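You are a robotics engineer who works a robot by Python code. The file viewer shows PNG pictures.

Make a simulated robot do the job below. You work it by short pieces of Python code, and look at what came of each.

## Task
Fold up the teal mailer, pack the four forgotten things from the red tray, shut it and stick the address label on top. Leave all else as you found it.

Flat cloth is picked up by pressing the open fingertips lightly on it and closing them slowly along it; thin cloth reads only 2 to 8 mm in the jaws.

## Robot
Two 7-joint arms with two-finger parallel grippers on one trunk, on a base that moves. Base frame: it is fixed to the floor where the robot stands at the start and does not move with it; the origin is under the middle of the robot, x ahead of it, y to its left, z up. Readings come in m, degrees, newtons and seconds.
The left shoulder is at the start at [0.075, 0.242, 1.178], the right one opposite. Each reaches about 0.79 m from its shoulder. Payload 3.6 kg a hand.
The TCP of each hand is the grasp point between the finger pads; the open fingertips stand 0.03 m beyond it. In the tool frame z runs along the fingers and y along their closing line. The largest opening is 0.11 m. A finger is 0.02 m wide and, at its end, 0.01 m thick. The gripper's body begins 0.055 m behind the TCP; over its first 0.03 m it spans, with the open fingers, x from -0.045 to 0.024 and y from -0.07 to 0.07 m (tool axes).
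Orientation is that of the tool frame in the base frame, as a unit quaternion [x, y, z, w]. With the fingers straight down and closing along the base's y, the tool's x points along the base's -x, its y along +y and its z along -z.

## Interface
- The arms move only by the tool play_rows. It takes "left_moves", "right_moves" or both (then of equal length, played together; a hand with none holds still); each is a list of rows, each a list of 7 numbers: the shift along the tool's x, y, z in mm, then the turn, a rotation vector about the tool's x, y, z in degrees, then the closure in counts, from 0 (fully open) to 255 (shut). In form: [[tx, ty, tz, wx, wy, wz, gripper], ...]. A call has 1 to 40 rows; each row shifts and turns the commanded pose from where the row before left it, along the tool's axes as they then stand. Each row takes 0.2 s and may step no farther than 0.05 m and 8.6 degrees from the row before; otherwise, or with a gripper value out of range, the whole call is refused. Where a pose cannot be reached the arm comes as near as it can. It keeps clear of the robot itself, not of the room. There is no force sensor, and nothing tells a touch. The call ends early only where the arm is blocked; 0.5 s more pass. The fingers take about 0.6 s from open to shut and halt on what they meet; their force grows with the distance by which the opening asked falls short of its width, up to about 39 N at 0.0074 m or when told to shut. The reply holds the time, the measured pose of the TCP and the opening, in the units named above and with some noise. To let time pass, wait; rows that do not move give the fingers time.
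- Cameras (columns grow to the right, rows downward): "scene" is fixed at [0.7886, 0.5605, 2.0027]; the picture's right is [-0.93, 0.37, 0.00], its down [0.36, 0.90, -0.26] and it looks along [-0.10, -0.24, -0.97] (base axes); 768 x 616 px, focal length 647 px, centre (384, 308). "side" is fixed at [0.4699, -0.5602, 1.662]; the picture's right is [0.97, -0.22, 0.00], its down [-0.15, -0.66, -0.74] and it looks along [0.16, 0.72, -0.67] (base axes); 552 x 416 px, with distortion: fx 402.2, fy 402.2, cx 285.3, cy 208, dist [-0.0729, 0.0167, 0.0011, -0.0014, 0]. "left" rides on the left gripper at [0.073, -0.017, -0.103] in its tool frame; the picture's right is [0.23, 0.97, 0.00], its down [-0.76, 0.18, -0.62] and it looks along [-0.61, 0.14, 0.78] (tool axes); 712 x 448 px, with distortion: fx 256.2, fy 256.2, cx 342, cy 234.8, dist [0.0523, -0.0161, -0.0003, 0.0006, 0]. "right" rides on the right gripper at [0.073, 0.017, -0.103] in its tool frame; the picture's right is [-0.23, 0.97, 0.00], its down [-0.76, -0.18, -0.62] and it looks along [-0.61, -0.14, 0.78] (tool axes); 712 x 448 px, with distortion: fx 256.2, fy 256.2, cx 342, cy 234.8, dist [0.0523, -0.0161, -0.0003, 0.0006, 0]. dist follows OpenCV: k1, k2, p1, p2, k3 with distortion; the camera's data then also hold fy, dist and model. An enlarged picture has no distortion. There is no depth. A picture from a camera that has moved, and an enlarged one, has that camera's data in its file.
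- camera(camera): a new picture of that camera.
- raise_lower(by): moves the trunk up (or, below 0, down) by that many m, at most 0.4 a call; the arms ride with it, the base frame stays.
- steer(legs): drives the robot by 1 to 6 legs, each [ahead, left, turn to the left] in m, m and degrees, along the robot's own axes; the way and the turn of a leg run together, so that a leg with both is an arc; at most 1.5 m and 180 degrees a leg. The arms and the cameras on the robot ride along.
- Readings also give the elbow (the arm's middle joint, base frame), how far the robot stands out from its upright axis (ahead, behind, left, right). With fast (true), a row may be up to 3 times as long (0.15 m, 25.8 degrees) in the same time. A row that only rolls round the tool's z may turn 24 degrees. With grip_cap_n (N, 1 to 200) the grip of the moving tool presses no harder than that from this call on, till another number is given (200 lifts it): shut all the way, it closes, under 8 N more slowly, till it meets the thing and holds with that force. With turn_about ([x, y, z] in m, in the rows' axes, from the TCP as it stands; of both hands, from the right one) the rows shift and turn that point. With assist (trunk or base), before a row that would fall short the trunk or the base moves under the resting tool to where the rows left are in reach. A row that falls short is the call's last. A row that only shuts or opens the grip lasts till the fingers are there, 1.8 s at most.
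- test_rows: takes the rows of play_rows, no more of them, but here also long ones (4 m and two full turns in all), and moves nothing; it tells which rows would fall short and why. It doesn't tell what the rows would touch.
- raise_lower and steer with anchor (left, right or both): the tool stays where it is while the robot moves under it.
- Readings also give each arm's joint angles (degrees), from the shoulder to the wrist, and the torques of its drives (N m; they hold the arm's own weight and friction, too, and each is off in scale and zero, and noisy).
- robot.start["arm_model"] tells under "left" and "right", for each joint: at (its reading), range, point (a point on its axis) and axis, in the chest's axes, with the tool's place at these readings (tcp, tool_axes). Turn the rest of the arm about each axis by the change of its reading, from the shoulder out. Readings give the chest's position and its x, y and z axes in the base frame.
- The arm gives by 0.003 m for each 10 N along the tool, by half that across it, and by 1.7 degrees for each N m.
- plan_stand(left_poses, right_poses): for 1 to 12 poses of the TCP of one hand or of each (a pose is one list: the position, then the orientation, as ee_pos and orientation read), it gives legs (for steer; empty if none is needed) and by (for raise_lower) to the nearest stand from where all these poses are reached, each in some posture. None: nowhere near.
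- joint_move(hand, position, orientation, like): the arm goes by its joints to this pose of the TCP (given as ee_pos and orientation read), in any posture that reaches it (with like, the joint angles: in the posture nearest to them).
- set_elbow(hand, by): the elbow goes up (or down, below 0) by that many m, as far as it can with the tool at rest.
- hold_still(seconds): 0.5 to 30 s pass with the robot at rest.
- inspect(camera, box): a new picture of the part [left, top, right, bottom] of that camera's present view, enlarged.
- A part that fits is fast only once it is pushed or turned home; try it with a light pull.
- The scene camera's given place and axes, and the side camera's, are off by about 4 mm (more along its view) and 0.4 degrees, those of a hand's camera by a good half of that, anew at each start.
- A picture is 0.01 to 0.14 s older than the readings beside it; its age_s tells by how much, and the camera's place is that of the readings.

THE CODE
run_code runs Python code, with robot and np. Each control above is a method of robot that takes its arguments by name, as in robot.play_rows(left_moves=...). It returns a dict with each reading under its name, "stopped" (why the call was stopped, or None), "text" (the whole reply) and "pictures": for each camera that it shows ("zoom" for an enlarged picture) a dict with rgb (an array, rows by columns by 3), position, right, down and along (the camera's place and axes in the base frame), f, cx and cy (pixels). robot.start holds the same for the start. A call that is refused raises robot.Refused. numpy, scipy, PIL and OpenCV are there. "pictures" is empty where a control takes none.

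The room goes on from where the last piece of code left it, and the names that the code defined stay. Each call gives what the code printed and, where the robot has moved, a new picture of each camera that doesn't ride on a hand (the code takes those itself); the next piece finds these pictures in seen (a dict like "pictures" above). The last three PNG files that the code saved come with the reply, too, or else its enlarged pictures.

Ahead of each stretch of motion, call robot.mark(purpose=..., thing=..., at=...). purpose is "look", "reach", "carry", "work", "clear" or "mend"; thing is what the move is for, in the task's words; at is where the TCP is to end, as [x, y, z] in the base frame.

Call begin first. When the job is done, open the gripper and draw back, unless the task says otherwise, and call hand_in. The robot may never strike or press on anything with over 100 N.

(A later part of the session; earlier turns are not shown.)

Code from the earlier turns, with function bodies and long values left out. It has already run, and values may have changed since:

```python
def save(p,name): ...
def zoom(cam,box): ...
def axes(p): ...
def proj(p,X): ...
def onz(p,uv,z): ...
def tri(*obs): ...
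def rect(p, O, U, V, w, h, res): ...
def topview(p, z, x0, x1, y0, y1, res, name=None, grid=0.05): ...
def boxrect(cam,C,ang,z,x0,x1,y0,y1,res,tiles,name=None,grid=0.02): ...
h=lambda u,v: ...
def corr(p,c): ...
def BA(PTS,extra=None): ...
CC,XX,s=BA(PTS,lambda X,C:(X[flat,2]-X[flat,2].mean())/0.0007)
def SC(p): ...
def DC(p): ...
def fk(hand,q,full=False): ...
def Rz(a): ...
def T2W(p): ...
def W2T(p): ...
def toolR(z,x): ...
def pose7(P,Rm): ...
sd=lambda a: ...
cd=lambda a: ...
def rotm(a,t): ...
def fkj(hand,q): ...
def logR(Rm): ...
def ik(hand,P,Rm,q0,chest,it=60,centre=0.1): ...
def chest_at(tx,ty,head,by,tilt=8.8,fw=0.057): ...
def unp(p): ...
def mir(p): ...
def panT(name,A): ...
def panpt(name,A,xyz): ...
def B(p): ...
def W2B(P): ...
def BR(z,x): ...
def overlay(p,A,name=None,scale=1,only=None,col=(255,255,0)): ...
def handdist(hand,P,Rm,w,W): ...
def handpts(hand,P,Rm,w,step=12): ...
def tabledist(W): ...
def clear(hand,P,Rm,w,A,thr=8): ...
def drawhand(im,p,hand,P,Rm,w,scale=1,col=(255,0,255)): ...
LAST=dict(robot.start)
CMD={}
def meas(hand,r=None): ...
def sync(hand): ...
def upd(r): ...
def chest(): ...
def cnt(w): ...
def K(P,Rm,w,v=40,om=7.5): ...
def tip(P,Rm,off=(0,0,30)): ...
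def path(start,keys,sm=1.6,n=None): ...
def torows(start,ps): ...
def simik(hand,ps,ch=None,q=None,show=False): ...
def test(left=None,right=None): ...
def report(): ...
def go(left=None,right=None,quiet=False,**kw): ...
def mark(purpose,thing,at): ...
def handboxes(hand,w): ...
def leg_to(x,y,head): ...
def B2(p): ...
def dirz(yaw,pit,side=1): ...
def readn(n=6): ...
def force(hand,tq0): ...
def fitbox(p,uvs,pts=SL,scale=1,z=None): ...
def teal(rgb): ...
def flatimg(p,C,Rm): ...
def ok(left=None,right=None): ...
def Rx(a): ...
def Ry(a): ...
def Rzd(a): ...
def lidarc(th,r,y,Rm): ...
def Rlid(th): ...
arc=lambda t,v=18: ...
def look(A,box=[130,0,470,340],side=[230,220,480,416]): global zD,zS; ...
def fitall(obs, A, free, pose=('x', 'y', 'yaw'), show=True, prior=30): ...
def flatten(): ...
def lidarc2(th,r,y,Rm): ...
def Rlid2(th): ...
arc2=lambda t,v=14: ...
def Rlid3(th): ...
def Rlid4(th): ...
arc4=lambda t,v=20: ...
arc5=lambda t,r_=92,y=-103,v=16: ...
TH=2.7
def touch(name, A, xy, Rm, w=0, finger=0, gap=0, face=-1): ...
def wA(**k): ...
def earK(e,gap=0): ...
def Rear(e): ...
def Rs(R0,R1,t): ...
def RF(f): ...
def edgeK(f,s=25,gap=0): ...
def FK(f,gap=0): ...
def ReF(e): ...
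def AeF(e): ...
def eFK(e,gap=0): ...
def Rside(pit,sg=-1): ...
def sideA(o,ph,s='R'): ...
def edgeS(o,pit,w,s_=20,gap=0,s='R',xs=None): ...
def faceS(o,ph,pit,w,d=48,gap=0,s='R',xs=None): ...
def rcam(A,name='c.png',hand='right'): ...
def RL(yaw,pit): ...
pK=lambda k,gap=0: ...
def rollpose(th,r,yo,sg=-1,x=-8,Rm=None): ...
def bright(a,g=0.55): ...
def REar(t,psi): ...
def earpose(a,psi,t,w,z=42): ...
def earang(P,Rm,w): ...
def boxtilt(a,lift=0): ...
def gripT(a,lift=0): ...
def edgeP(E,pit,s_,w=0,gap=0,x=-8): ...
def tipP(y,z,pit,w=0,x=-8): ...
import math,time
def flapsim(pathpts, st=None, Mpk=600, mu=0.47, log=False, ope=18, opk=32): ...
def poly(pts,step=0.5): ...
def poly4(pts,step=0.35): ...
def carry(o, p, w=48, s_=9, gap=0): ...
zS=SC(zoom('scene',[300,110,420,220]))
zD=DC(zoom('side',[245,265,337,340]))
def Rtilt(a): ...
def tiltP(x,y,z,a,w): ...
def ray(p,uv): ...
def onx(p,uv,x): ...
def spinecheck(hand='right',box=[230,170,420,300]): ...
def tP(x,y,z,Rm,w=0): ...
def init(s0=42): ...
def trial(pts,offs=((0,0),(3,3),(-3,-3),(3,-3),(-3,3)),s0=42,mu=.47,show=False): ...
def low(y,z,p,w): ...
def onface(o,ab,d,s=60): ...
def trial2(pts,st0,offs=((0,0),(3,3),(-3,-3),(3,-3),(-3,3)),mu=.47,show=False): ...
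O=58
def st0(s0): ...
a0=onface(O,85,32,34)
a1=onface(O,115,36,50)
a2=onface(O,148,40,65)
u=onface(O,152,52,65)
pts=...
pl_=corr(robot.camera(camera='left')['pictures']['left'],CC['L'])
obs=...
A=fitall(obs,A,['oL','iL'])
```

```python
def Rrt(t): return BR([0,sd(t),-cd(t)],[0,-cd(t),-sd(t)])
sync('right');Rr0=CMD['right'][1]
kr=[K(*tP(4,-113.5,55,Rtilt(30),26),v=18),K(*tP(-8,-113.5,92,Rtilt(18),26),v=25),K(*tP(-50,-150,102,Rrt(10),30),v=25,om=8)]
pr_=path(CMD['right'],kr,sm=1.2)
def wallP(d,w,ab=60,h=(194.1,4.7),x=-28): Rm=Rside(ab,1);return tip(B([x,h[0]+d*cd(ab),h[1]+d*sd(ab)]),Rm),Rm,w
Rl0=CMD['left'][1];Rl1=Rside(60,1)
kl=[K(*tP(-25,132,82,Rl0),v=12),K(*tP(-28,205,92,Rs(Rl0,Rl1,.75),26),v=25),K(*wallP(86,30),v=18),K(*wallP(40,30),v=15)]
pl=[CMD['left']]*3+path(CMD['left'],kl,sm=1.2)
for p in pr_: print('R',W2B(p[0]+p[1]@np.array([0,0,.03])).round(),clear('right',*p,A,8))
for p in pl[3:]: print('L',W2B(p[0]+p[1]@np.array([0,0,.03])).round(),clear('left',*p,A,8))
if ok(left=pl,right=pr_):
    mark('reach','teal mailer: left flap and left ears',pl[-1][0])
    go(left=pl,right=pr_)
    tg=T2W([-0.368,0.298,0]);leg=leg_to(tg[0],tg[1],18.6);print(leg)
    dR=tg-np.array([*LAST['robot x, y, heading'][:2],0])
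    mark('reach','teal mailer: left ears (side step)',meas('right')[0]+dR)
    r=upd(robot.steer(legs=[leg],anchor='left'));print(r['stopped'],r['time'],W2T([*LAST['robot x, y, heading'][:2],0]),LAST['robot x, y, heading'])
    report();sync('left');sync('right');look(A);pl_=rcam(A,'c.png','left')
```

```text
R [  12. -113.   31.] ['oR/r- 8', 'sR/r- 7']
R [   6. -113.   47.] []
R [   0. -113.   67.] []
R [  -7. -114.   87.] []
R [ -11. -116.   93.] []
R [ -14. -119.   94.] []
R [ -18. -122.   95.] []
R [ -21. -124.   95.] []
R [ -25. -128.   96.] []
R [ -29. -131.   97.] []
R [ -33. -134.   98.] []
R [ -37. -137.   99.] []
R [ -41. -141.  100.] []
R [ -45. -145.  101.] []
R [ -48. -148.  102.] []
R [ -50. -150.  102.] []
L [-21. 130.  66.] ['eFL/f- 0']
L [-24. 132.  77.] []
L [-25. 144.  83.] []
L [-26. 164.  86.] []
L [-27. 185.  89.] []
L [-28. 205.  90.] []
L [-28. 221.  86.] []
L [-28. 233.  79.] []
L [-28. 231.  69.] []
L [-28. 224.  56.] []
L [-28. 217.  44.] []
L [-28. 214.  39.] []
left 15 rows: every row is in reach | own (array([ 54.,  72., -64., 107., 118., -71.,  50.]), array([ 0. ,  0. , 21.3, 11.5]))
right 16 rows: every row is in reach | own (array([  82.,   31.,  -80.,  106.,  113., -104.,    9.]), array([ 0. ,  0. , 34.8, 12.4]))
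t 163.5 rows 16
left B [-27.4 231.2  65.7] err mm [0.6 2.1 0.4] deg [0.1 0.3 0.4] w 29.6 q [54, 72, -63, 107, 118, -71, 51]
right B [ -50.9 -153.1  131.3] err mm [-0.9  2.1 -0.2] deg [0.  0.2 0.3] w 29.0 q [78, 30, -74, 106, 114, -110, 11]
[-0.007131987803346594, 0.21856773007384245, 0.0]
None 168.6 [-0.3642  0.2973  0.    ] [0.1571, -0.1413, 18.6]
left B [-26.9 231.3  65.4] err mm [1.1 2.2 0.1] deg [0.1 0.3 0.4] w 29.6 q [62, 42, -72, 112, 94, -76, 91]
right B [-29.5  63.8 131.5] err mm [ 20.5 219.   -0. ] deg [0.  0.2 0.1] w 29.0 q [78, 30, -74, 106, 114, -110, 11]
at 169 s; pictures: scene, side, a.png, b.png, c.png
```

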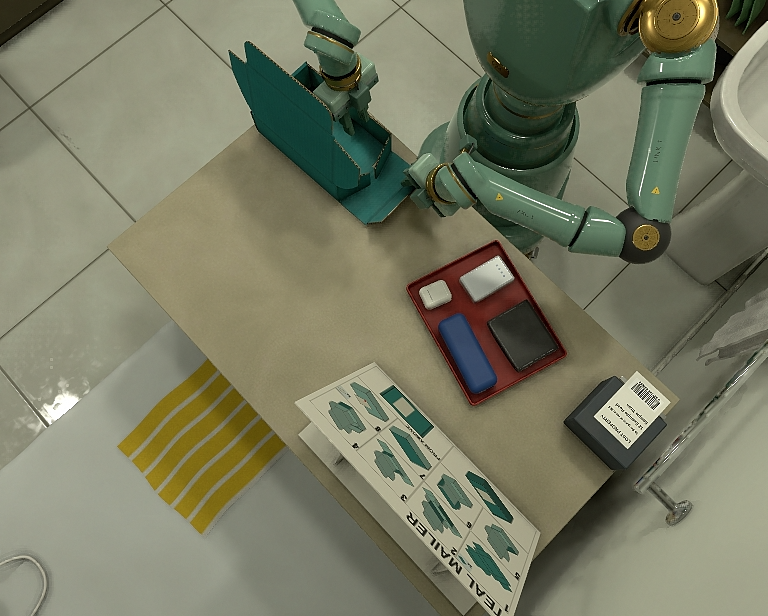

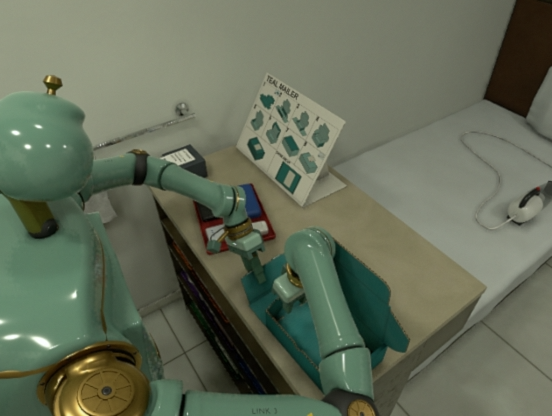

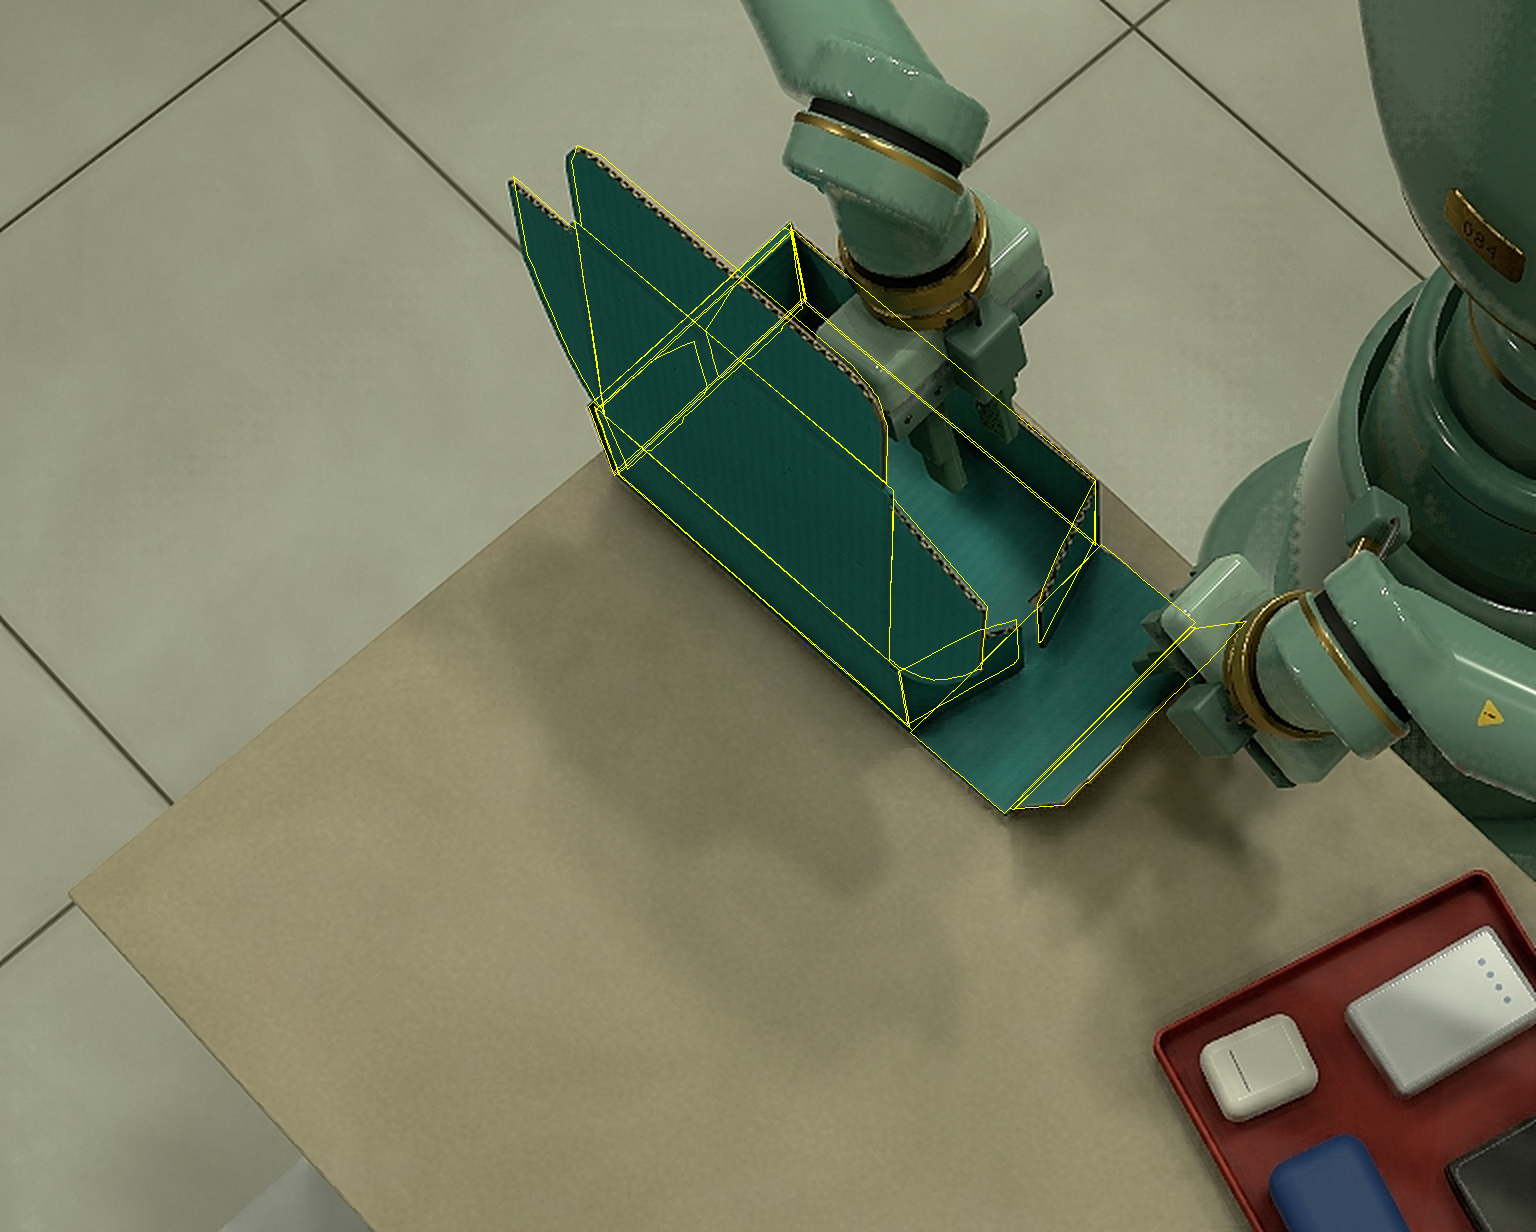

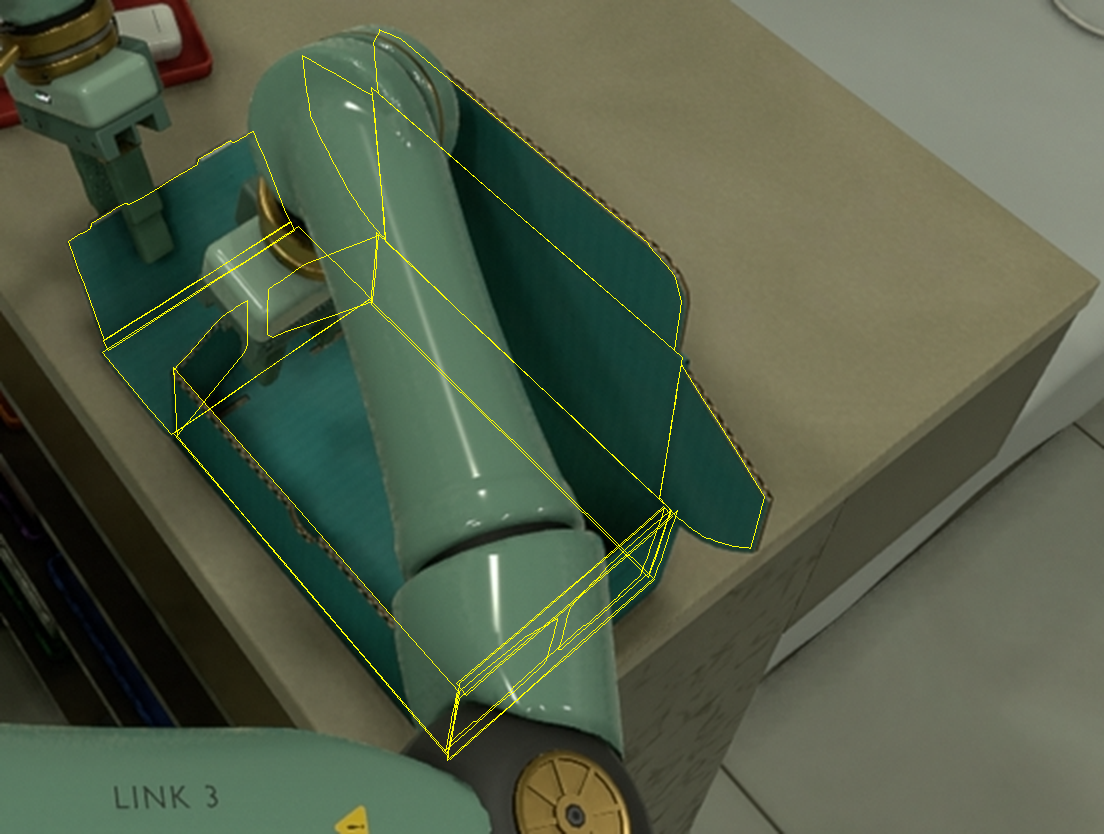

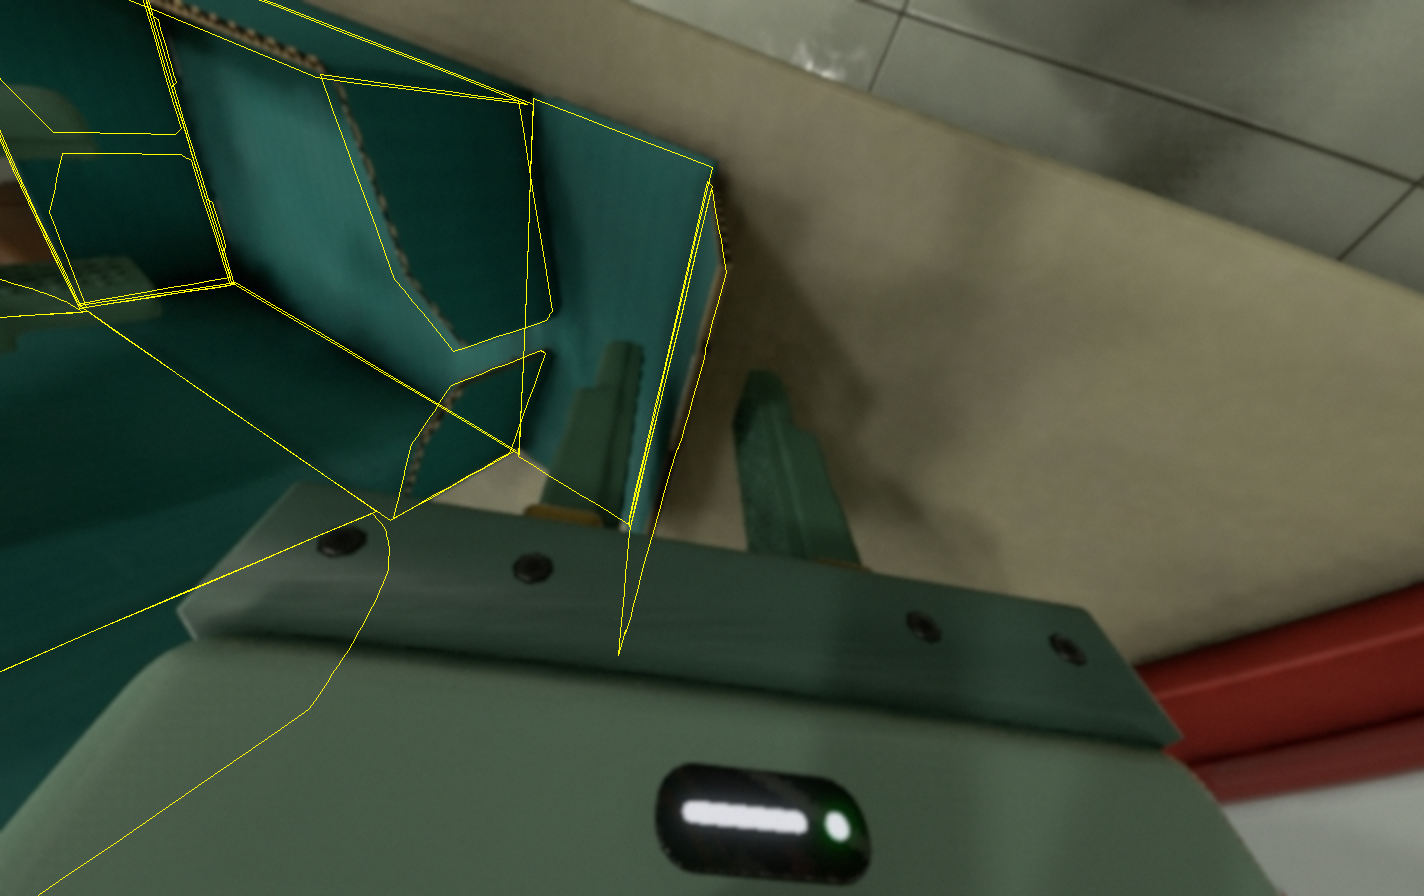

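```python
A.update(F=89.5,eFL=72,eKL=73)
Pl=wallP(40,0,h=(195.3,4.0))
pl=path(CMD['left'],[K(*Pl,v=2)],sm=1.0,n=4)
def edgeTip(y,z,t,w,x=0):  # lower (-y) edge of the right fingertips at (y,z)
    Rm=Rrt(t);return B([x,y,z])-Rm@np.array([9,0,30])/1000,Rm,w
kr=[K(*tP(-12,68,100,Rrt(10),30),v=7),K(*tP(44,72,98,Rrt(10),30),v=22),K(*tP(4,140,90,Rrt(9),30),v=28),K(*tP(0,158,78,Rrt(8),30),v=20),K(*tP(0,158,12,Rrt(8),30),v=22),
    K(*tP(0,130,9,Rrt(9),30),v=14),K(*edgeTip(72,7,16,30),v=14),K(*edgeTip(64,3,28,30),v=8,om=5),K(*edgeTip(64,-4.5,28,30),v=4)]
pr_=path(CMD['right'],kr,sm=1.1)
def hh(pL,pR):
    d=handdist('left',*pL,handpts('right',*pR));return round(min(d.values()))
for p in pr_: print(W2B(p[0]+p[1]@np.array([0,0,.03])).round(),hh(Pl,p),clear('right',*p,wA(lid=-8),6))
ok(left=pl,right=pr_)
```

```text
[-27.  69. 102.] 122 []
[-20.  68. 101.] 122 []
[-12.  68. 100.] 122 []
[ 6. 69. 99.] 121 []
[27. 71. 99.] 119 ['lid/body 0', 'tuck/body 6']
[39. 78. 97.] 114 ['lid/body -9', 'tuck/body -6']
[ 28. 100.  95.] 92 ['lid/body -0', 'tuck/body 5', 'wL/body -0']
[ 14. 123.  92.] 69 []
[  4. 144.  87.] 48 []
[  0. 156.  75.] 29 []
[ -0. 158.  55.] 18 []
[ -0. 158.  33.] 15 []
[  0. 156.  15.] 18 ['eFL/r+ 5', 'eKL/r- 6']
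[ -0. 145.  11.] 31 ['eFL/r+ -6', 'eKL/r- -5']
[ -0. 132.   9.] 45 ['eFL/r+ -5', 'eKL/r- -5']
[ -0. 119.   9.] 61 ['eFL/f+ 3', 'eKL/f- 2']
[  0. 106.   9.] 77 []
[ 0. 94.  9.] 93 []
[ 0. 82.  9.] 107 []
[ 0. 77.  8.] 120 ['base/f+ 6']
[-0. 74.  8.] 128 ['base/f+ 3', 'table 5']
[ 0. 72.  5.] 130 ['base/f+ 1', 'table 3']
[ 0. 72.  1.] 131 ['base/f+ -2', 'table -1']
[ 0. 72. -0.] 132 ['base/f+ -3', 'table -3']
left 4 rows: every row is in reach | own (array([ 61.,  42., -71., 112.,  93., -76.,  91.]), array([ 0. ,  0. , 31.6,  0.3]))
right 24 rows: every row is in reach | own (array([ 61.,  32., -69.,  91., 103., -83., -24.]), array([ 0. ,  0. , 35.2,  6.1]))
at 169 s; pictures: scene, side
```

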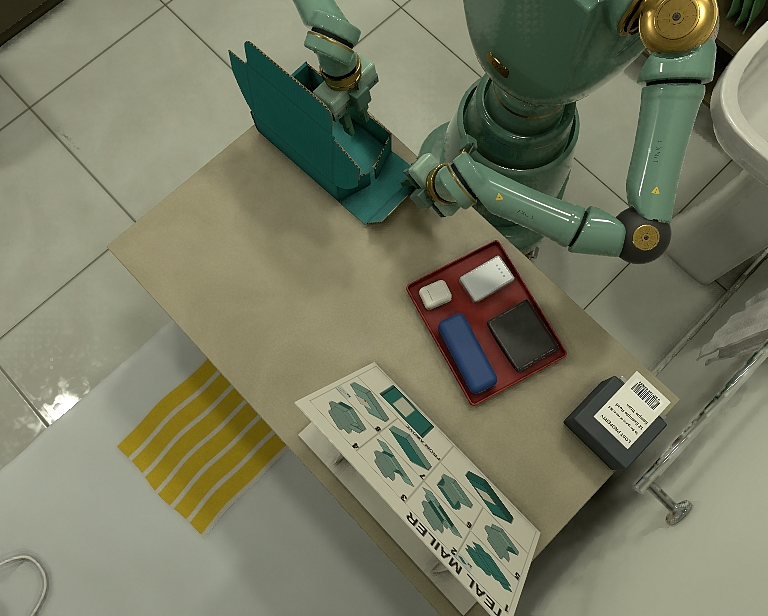

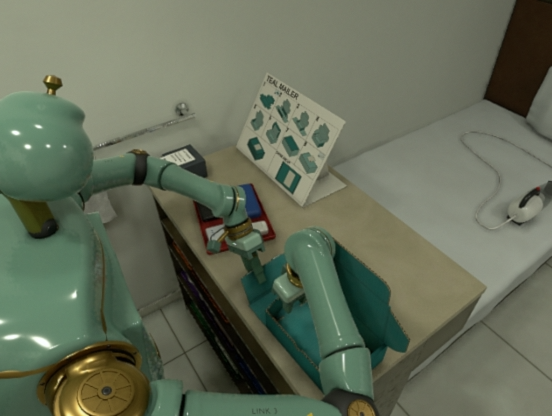

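```python
kr[0]=K(*tP(-12,68,84,Rrt(10),30),v=8);kr[1]=K(*tP(42,72,78,Rrt(10),30),v=20);kr[2]=K(*tP(4,135,82,Rrt(9),30),v=26);kr[3]=K(*tP(0,159,74,Rrt(8),30),v=18);kr[4]=K(*tP(0,159,12,Rrt(8),30),v=20)
pr_=path(CMD['right'],kr,sm=1.1)
print([(W2B(p[0]+p[1]@np.array([0,0,.03])).round().tolist(),[c for c in clear('right',*p,wA(lid=-8),6) if c[0]=='e']) for p in pr_[6:14]])
if ok(left=pl,right=pr_):
    mark('work','teal mailer: hold the left ears in and the box down',pr_[-1][0])
    go(left=pl,right=pr_)
    A.update(lid=-8,eFL=142,eKL=142)
    look(A);pl_=rcam(A,'c.png','left')
```

```text
[([36.0, 82.0, 79.0], []), ([23.0, 104.0, 80.0], []), ([10.0, 126.0, 81.0], []), ([2.0, 144.0, 79.0], []), ([0.0, 157.0, 71.0], []), ([-0.0, 159.0, 53.0], []), ([-0.0, 159.0, 33.0], []), ([-0.0, 157.0, 16.0], [])]
left 4 rows: every row is in reach | own (array([ 61.,  42., -71., 112.,  93., -76.,  91.]), array([ 0. ,  0. , 31.6,  0.3]))
right 25 rows: every row is in reach | own (array([ 61.,  32., -69.,  91., 103., -83., -24.]), array([ 0. ,  0. , 34.9,  5.8]))
t 173.8 rows 25
left B [-27.5 228.3  63.4] err mm [ 0.5 -2.  -1.2] deg [-0.3 -0.1 -0.1] w 2.4 q [62, 42, -72, 112, 94, -75, 90]
right B [-1.  58.1 30.5] err mm [-1.   0.2  4.3] deg [ 0.6  0.1 -0.1] w 28.7 q [58, 31, -64, 92, 102, -87, -23]
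at 174 s; pictures: scene, side, a.png, b.png, c.png
```

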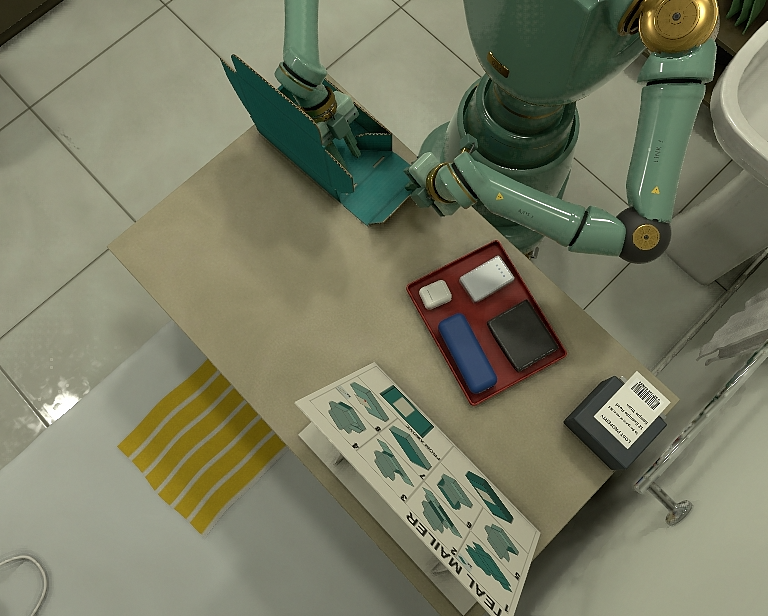

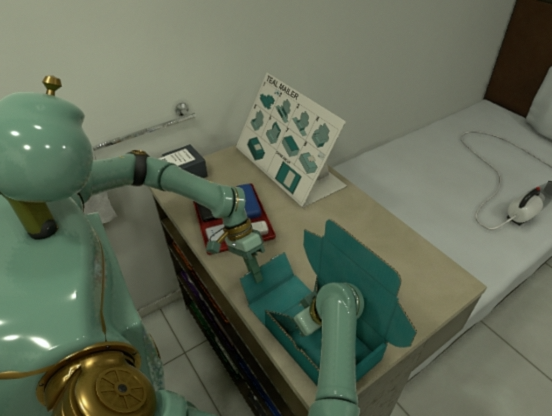

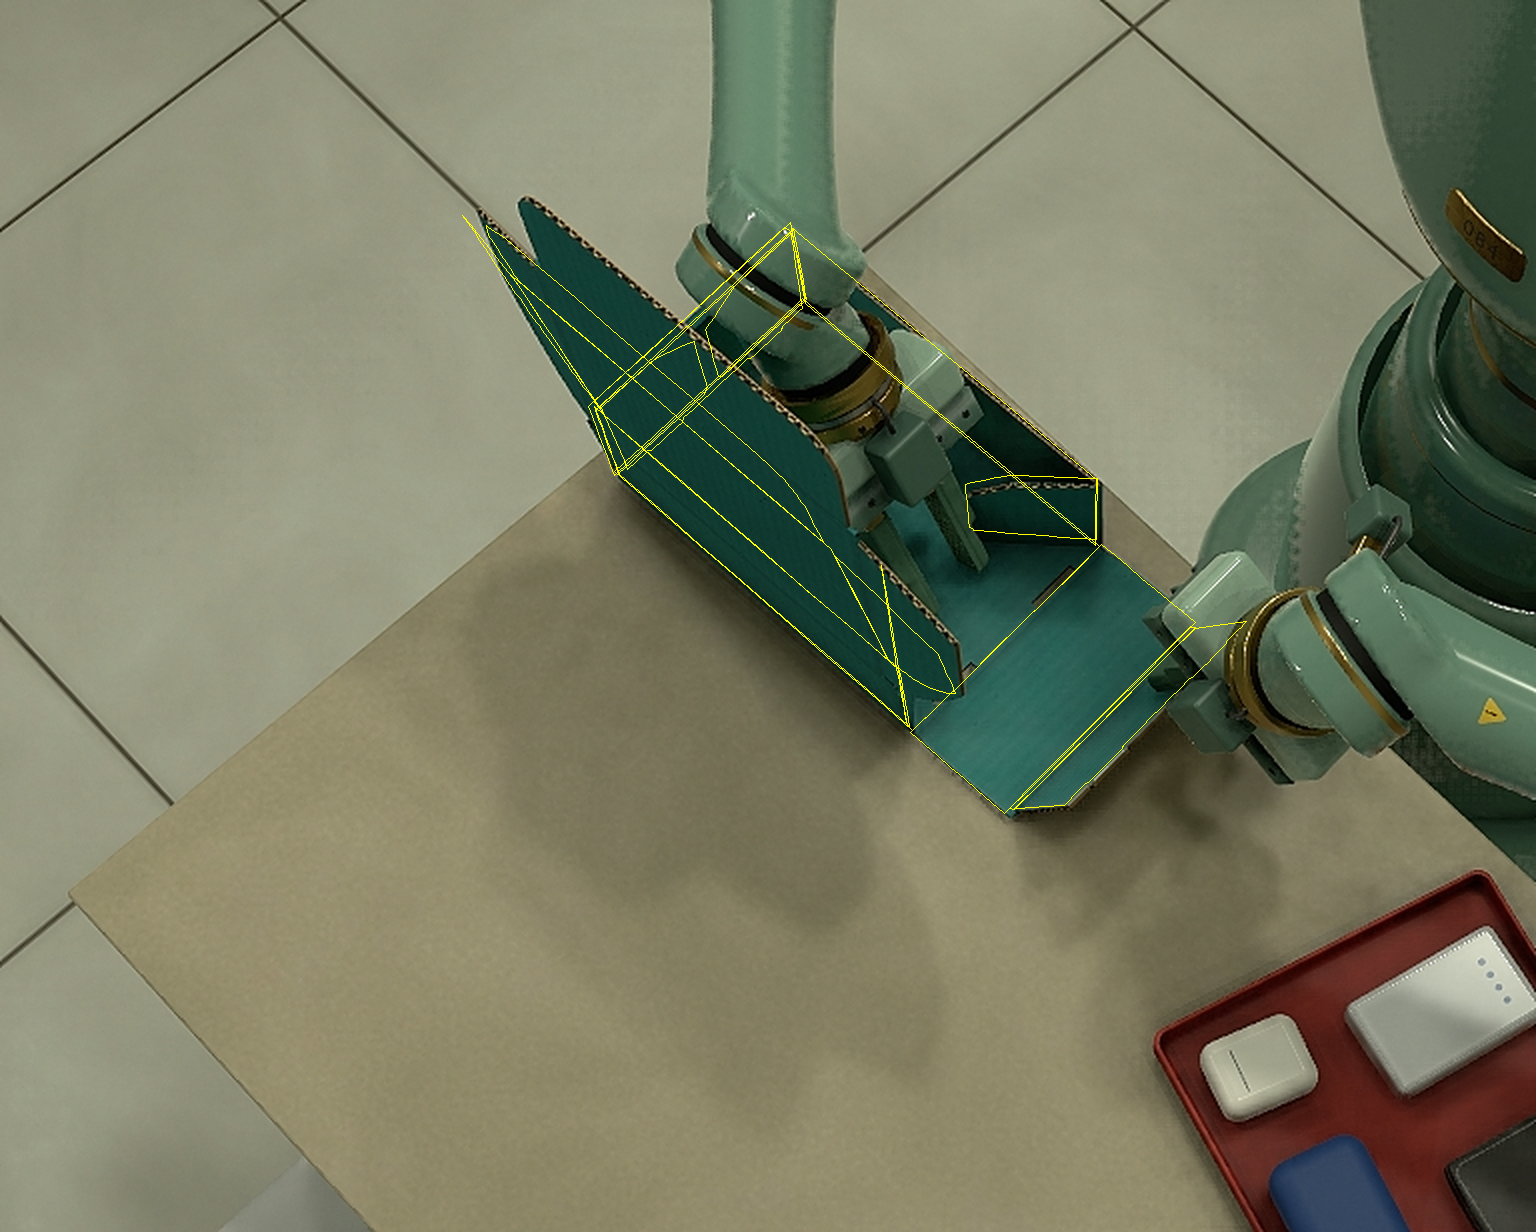

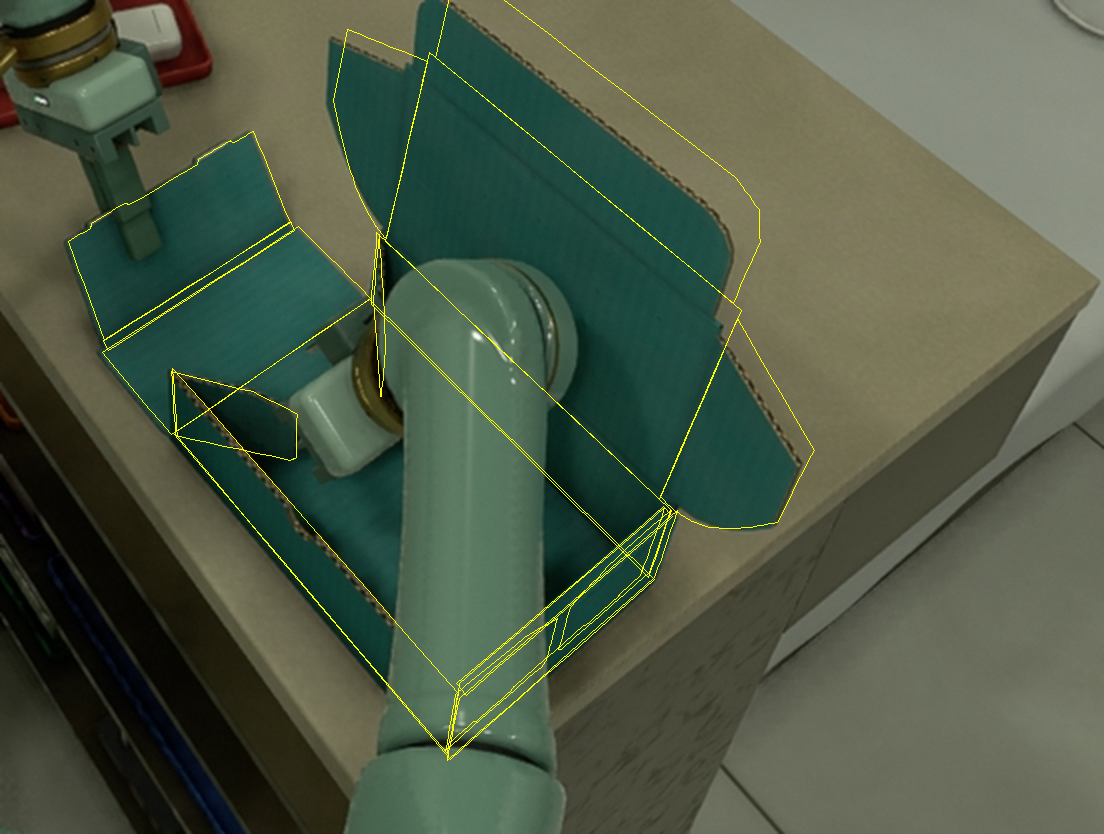

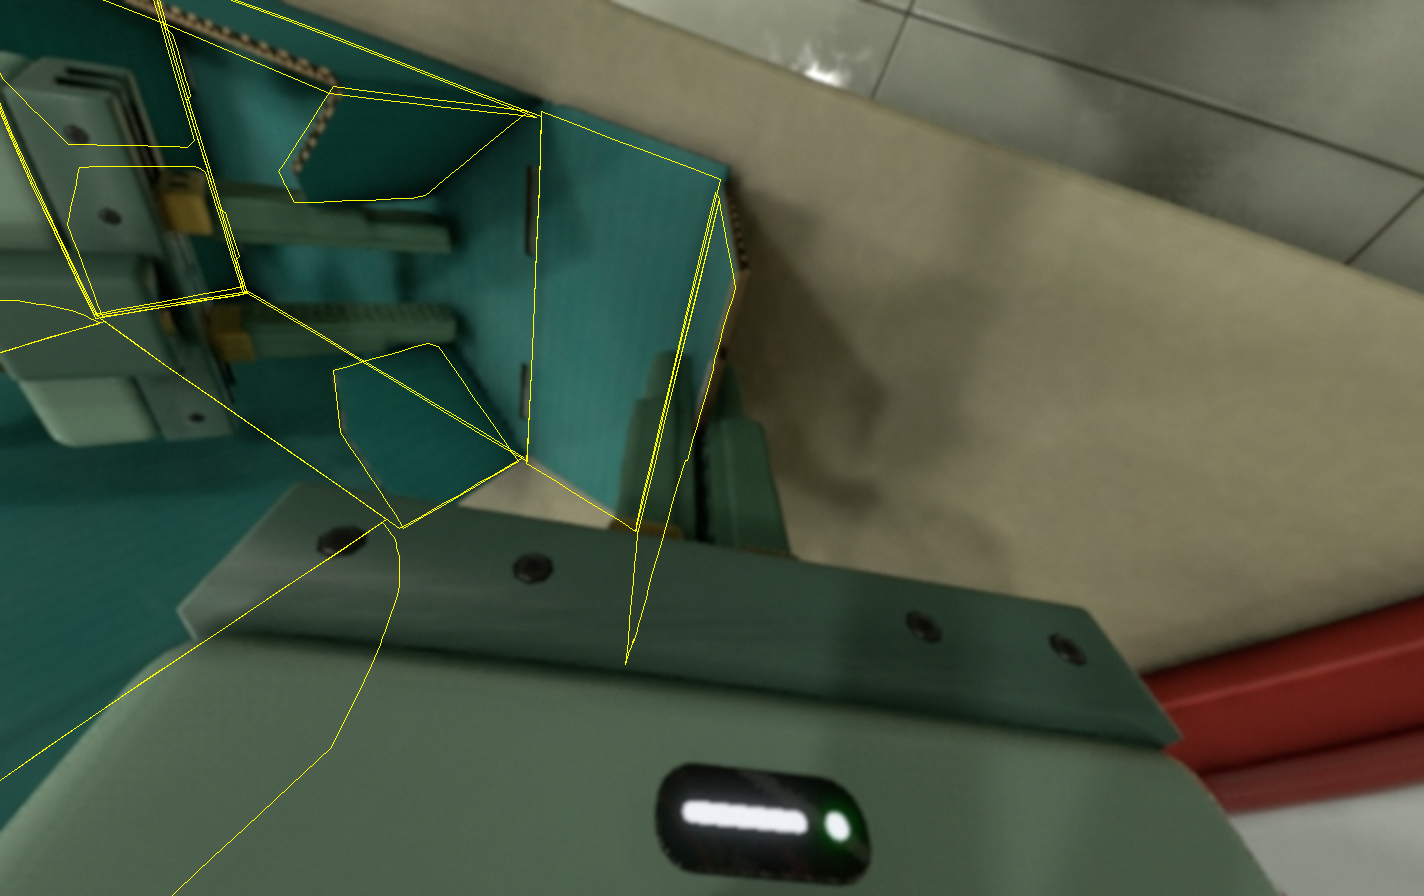

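```python
A.update(K=85.5,lid=4.5,eFL=138,eKL=140)
Pm,Rm_=meas('left');pb=W2B(Pm)
def hinge(o,s): return np.array([118+71.5*cd(o)+6.5*cd(o+s),-1.35+71.5*sd(o)+6.5*sd(o+s)])
def pinchP(o,ab):
    s=50+(ab-o-59)/2;d=ab-60;v=pb[1:]-hinge(0.6,50);v=np.array([v[0]*cd(d)-v[1]*sd(d),v[0]*sd(d)+v[1]*cd(d)])+hinge(o,s)
    return B([pb[0],v[0],v[1]]),Rside(ab,1),0.
ks=[K(*pinchP(o,60+25*o/55),v=10,om=3) for o in (8,18,28,38,47,55)]
p1=path(CMD['left'],ks,sm=1.0)
tb=W2B(p1[-1][0]+p1[-1][1]@np.array([0,1.2,30])/1000);print('outer tip at end of lift',tb.round(1))
a1=onface(50,115,41,52);a2=onface(49,146,42,68);u=onface(49,150,52,70)
pts=[low(tb[1]-1,tb[2],84,20),low(*a1,68,42),low(*a2,50,42),low(*a2,52,8),(u[0],u[1],65,8),(u[0],u[1],72,70)]
print(np.round(pts))
st_=([math.radians(55),math.radians(38),math.radians(-8)],[0,math.radians(41),0],{})
full=[low(tb[1]+1,tb[2],85,6)]+pts+[(u[0],u[1],47,66),carry(60,60,50,12),carry(75,75,48,10)]
trial2(full,st_,show=True)
XL=-28
p2=path(p1[-1],[K(*tipP(*p,x=XL),v=v,om=6) for p,v in zip(pts,(6,12,10,9,8,14))],sm=1.0)
pRm=meas('right')+(30,)
for p in p1+p2: print(W2B(p[0]+p[1]@np.array([0,p[2]/2,30])/1000).round(),round(p[2]),hh(p,pRm),[c for c in clear('left',*p,A,8) if c[0] in 'wl'])
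ok(left=p1+p2)
```

```text
outer tip at end of lift [-27.5 164.  101.8]
[[133. 105.  84.  20.]
 [100. 119.  68.  42.]
 [ 89. 119.  50.  42.]
 [114.  97.  52.   8.]
 [118.  88.  65.   8.]
 [118.  88.  72.  70.]]
(0, 0) [75. 76. 33.] omin 41.0 maxMo 309.0 Fy -4.0 Fz 2.0 -2.0
[[149. 103.  51.  40.  -3. 114.  -1.   0.  85.   6.]
 [141. 104.  45.  48.   5. 142.  -1.   0.  84.  14.]
 [132. 105.  45.  48.   5. 141.  -1.   0.  84.  20.]
 [125. 108.  45.  50.   7. 142.  -1.   0.  80.  25.]
 [118. 111.  45.  51.   8. 144.  -1.  -0.  77.  30.]
 [110. 114.  45.  53.  10. 144.  -2.  -0.  73.  35.]
 [103. 118.  45.  56.  12. 143.  -2.  -1.  70.  40.]
 [ 97. 119.  45.  61.  17. 140.  -2.  -1.  64.  42.]
 [ 92. 119.  44.  67.  23. 139.  -2.  -2.  56.  42.]
 [ 91. 117.  45.  72.  27. 145.  -2.  -1.  50.  40.]
 [ 97. 112.  45.  72.  27. 143.  -2.  -1.  51.  32.]
 [103. 107.  45.  72.  27. 142.  -2.  -1.  51.  24.]
 [109. 102.  45.  72.  27. 159.  -2.  -1.  52.  16.]
 [115.  96.  45.  72.  27. 141.  -2.  -2.  52.   8.]
 [117.  91.  43.  74.  29. 130.  -1.  -2.  61.   8.]
 [118.  88.  42.  75.  30. 124.  -1.  -2.  65.  12.]
 [118.  88.  42.  75.  30. 130.  -2.  -2.  66.  20.]
 [118.  88.  42.  75.  30. 136.  -2.  -1.  67.  28.]
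 [118.  88.  42.  75.  30. 133.  -2.  -1.  68.  36.]
 [118.  88.  42.  75.  30. 122.  -1.  -1.  69.  44.]
 [118.  88.  42.  75.  30. 122.  -1.  -1.  70.  52.]
 [118.  88.  42.  75.  30. 121.  -1.  -1.  71.  60.]
 [118.  88.  42.  75.  30. 121.  -1.  -1.  72.  68.]
 [118.  88.  42.  75.  30. 121.  -1.  -2.  66.  69.]
 [118.  88.  41.  75.  30. 120.  -1.  -2.  58.  68.]
 [118.  88.  41.  76.  31. 119.  -2.  -2.  50.  67.]
 [114.  86.  42.  77.  33. 187.  -2.  -2.  50.  62.]
 [106.  83.  50.  77.  33. 246.  -4.  -1.  55.  56.]
 [ 99.  80.  59.  77.  33. 304.  -4.  -2.  60.  50.]
 [ 91.  78.  66.  77.  33. 307.  -2.   2.  66.  49.]
 [ 83.  75.  72.  76.  33. 305.  -3.   1.  73.  48.]]
(3, 3) [18. 87. 39.] omin 7.0 maxMo 137.0 Fy -5.0 Fz 0.0 -3.0
(-3, -3) [76. 77. 34.] omin 41.0 maxMo 309.0 Fy -4.0 Fz 2.0 -3.0
(3, -3) [72. 79. 35.] omin 39.0 maxMo 309.0 Fy -5.0 Fz 1.0 -3.0
(-3, 3) [78. 73. 30.] omin 42.0 maxMo 309.0 Fy -4.0 Fz 2.0 -2.0
[-28. 213.  42.] 0 129 []
[-28. 209.  49.] 0 127 []
[-28. 206.  57.] 0 125 []
[-28. 202.  65.] 0 120 []
[-28. 197.  72.] 0 114 []
[-28. 192.  78.] 0 108 []
[-28. 186.  85.] 0 102 []
[-28. 180.  90.] 0 94 []
[-28. 173.  95.] 0 86 []
[-28. 166. 100.] 0 78 []
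[-28. 163. 102.] 0 74 []
[-28. 163. 102.] 6 72 []
[-28. 163. 102.] 18 69 []
[-28. 159. 101.] 26 57 []
[-28. 153. 101.] 34 45 []
[-28. 148.  99.] 41 35 []
[-28. 142.  95.] 42 30 []
[-28. 136.  90.] 42 27 []
[-28. 130.  86.] 41 25 []
[-28. 129.  86.] 27 34 []
[-28. 129.  85.] 11 48 []
[-28. 131.  83.] 8 53 []
[-28. 134.  81.] 9 56 []
[-28. 152.  75.] 26 57 []
[-28. 180.  66.] 56 57 []
[-28. 194.  63.] 70 56 []
left 26 rows: every row is in reach | own (array([ 79.,  28., -83., 107., 100., -89., 111.]), array([ 0. ,  0. , 31.8,  5.6]))
at 174 s; pictures: scene, side
```

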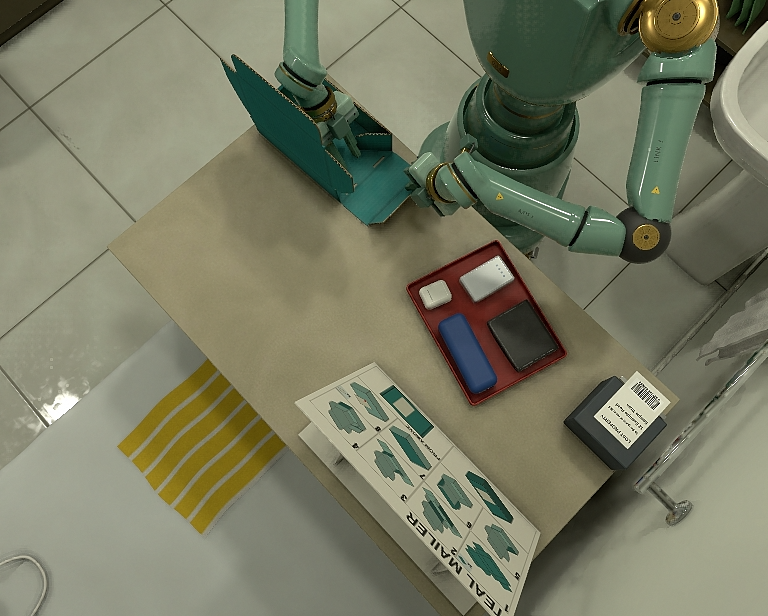

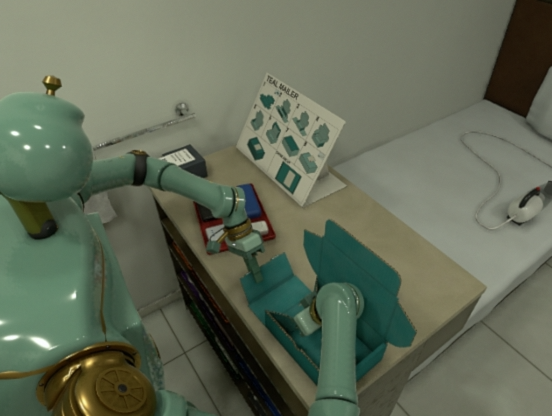

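```python
pp=[full[0]]+[(p[0]+3,p[1]+3)+tuple(p[2:]) for p in full[1:]]
st,o=flapsim(poly4(pp,0.4),st_,1,mu=.47,opk=32,ope=19);print(o[::22].round())
```

```text
[[149. 103.  51.  40.  -3. 114.  -1.   0.  85.   6.]
 [141. 106.  44.  47.   4. 136.  -1.   0.  84.  15.]
 [132. 109.  44.  48.   5. 134.  -1.   0.  82.  22.]
 [124. 113.  44.  49.   7. 136.  -1.   0.  78.  28.]
 [116. 116.  44.  51.   9. 135.  -1.  -0.  75.  33.]
 [108. 120.  44.  54.  11. 133.  -1.  -0.  71.  38.]
 [101. 122.  43.  58.  15. 131.  -2.  -1.  65.  42.]
 [ 96. 122.  43.  65.  21. 129.  -2.  -2.  56.  42.]
 [ 94. 120.  44.  70.  25. 133.  -2.  -1.  50.  40.]
 [100. 115.  43.  70.  25. 132.  -2.  -1.  51.  31.]
 [107. 109.  43.  70.  25. 136.  -2.  -1.  51.  22.]
 [114. 103.  37.  72.  29.  99.  -1.  -2.  52.  13.]
 [118.  97.  30.  75.  31.  77.  -1.  -2.  56.   8.]
 [121.  91.  26.  76.  32.  61.  -1.  -2.  65.   8.]
 [121.  91.  25.  75.  31. 108.  -2.  -2.  66.  16.]
 [121.  91.  23.  73.  29. 102.  -2.  -2.  67.  25.]
 [121.  91.  21.  71.  27. 114.  -2.  -1.  68.  34.]
 [121.  91.  18.  68.  25.  62.  -1.  -0.  69.  43.]
 [121.  91.  16.  65.  21.  62.  -1.  -0.  70.  52.]
 [121.  91.  13.  62.  18.  73.  -2.  -1.  71.  60.]
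 [121.  91.  11.  58.  15.  76.  -2.  -0.  72.  69.]
 [121.  91.  11.  61.  17.  62.  -3.  -1.  64.  69.]
 [121.  91.  11.  68.  23.   3.  -4.  -3.  55.  67.]
 [120.  91.   7.  80.  33.  64.  -5.  -2.  47.  65.]
 [112.  87.  11.  83.  36.  77.  -4.  -2.  53.  59.]
 [104.  84.  14.  86.  38.  88.  -4.  -2.  58.  52.]
 [ 95.  81.  16.  87.  39.  95.  -3.  -2.  65.  49.]
 [ 87.  78.  17.  87.  39. 100.  -3.  -2.  72.  48.]]
at 174 s; pictures: none, as the robot has not moved
```

```python
a1=onface(46,112,39,52);a2=onface(45,143,38,70);u=onface(45,147,47,72)
pts=[low(tb[1]+1,tb[2]-2,84,20),low(*a1,66,44),low(*a2,45,46),low(*a2,47,6),(u[0],u[1],63,6),(u[0],u[1],70,66)]
full=[low(tb[1]+1,tb[2],85,6)]+pts+[(u[0],u[1],44,62),carry(56,55,50,12),carry(75,75,48,10)]
print(np.round(full));trial2(full,st_,offs=((0,0),(3,3),(-3,-3),(3,-3),(-3,3),(5,5)))
p2=path(p1[-1],[K(*tipP(*p,x=XL),v=v,om=6) for p,v in zip(pts[:3],(6,9,9))],sm=1.0)
if ok(left=p1+p2):
    mark('work','teal mailer: raise the left side wall',p2[-1][0])
    go(left=p1+p2)
    A.update(oL=45,sL=70,iL=28)
    look(A);pl_=rcam(A,'c.png','left')
```

```text
[[149. 103.  85.   6.]
 [135. 103.  84.  20.]
 [105. 117.  66.  44.]
 [ 97. 121.  45.  46.]
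 [125.  92.  47.   6.]
 [128.  84.  63.   6.]
 [128.  84.  70.  66.]
 [128.  84.  44.  62.]
 [104.  82.  55.  50.]
 [ 81.  74.  75.  48.]]
(0, 0) [75. 76. 33.] omin 37.0 maxMo 309.0 Fy -4.0 Fz 2.0 -3.0
(3, 3) [19. 88. 38.] omin 7.0 maxMo 136.0 Fy -6.0 Fz 0.0 -3.0
(-3, -3) [76. 77. 34.] omin 36.0 maxMo 309.0 Fy -4.0 Fz 2.0 -3.0
(3, -3) [72. 79. 35.] omin 36.0 maxMo 309.0 Fy -5.0 Fz 1.0 -3.0
(-3, 3) [78. 73. 30.] omin 38.0 maxMo 309.0 Fy -4.0 Fz 2.0 -3.0
(5, 5) [22. 86. 37.] omin 9.0 maxMo 134.0 Fy -6.0 Fz 0.0 -3.0
left 20 rows: every row is in reach | own (array([ 64.,  34., -71., 110.,  92., -64.,  91.]), array([ 0. ,  0. , 31.8,  5.9]))
t 179.1 rows 20
left B [-27.9 140.2 118.9] err mm [ 0.1 -1.8 -0.1] deg [ 0.1 -0.3 -0.2] w 46.4 q [59, 32, -65, 110, 91, -69, 91]
right B [-0.9 58.  30.5] err mm [-0.9  0.1  4.3] deg [0.5 0.  0. ] w 28.7 q [58, 31, -64, 92, 102, -87, -23]
at 179 s; pictures: scene, side, a.png, b.png, c.png
```

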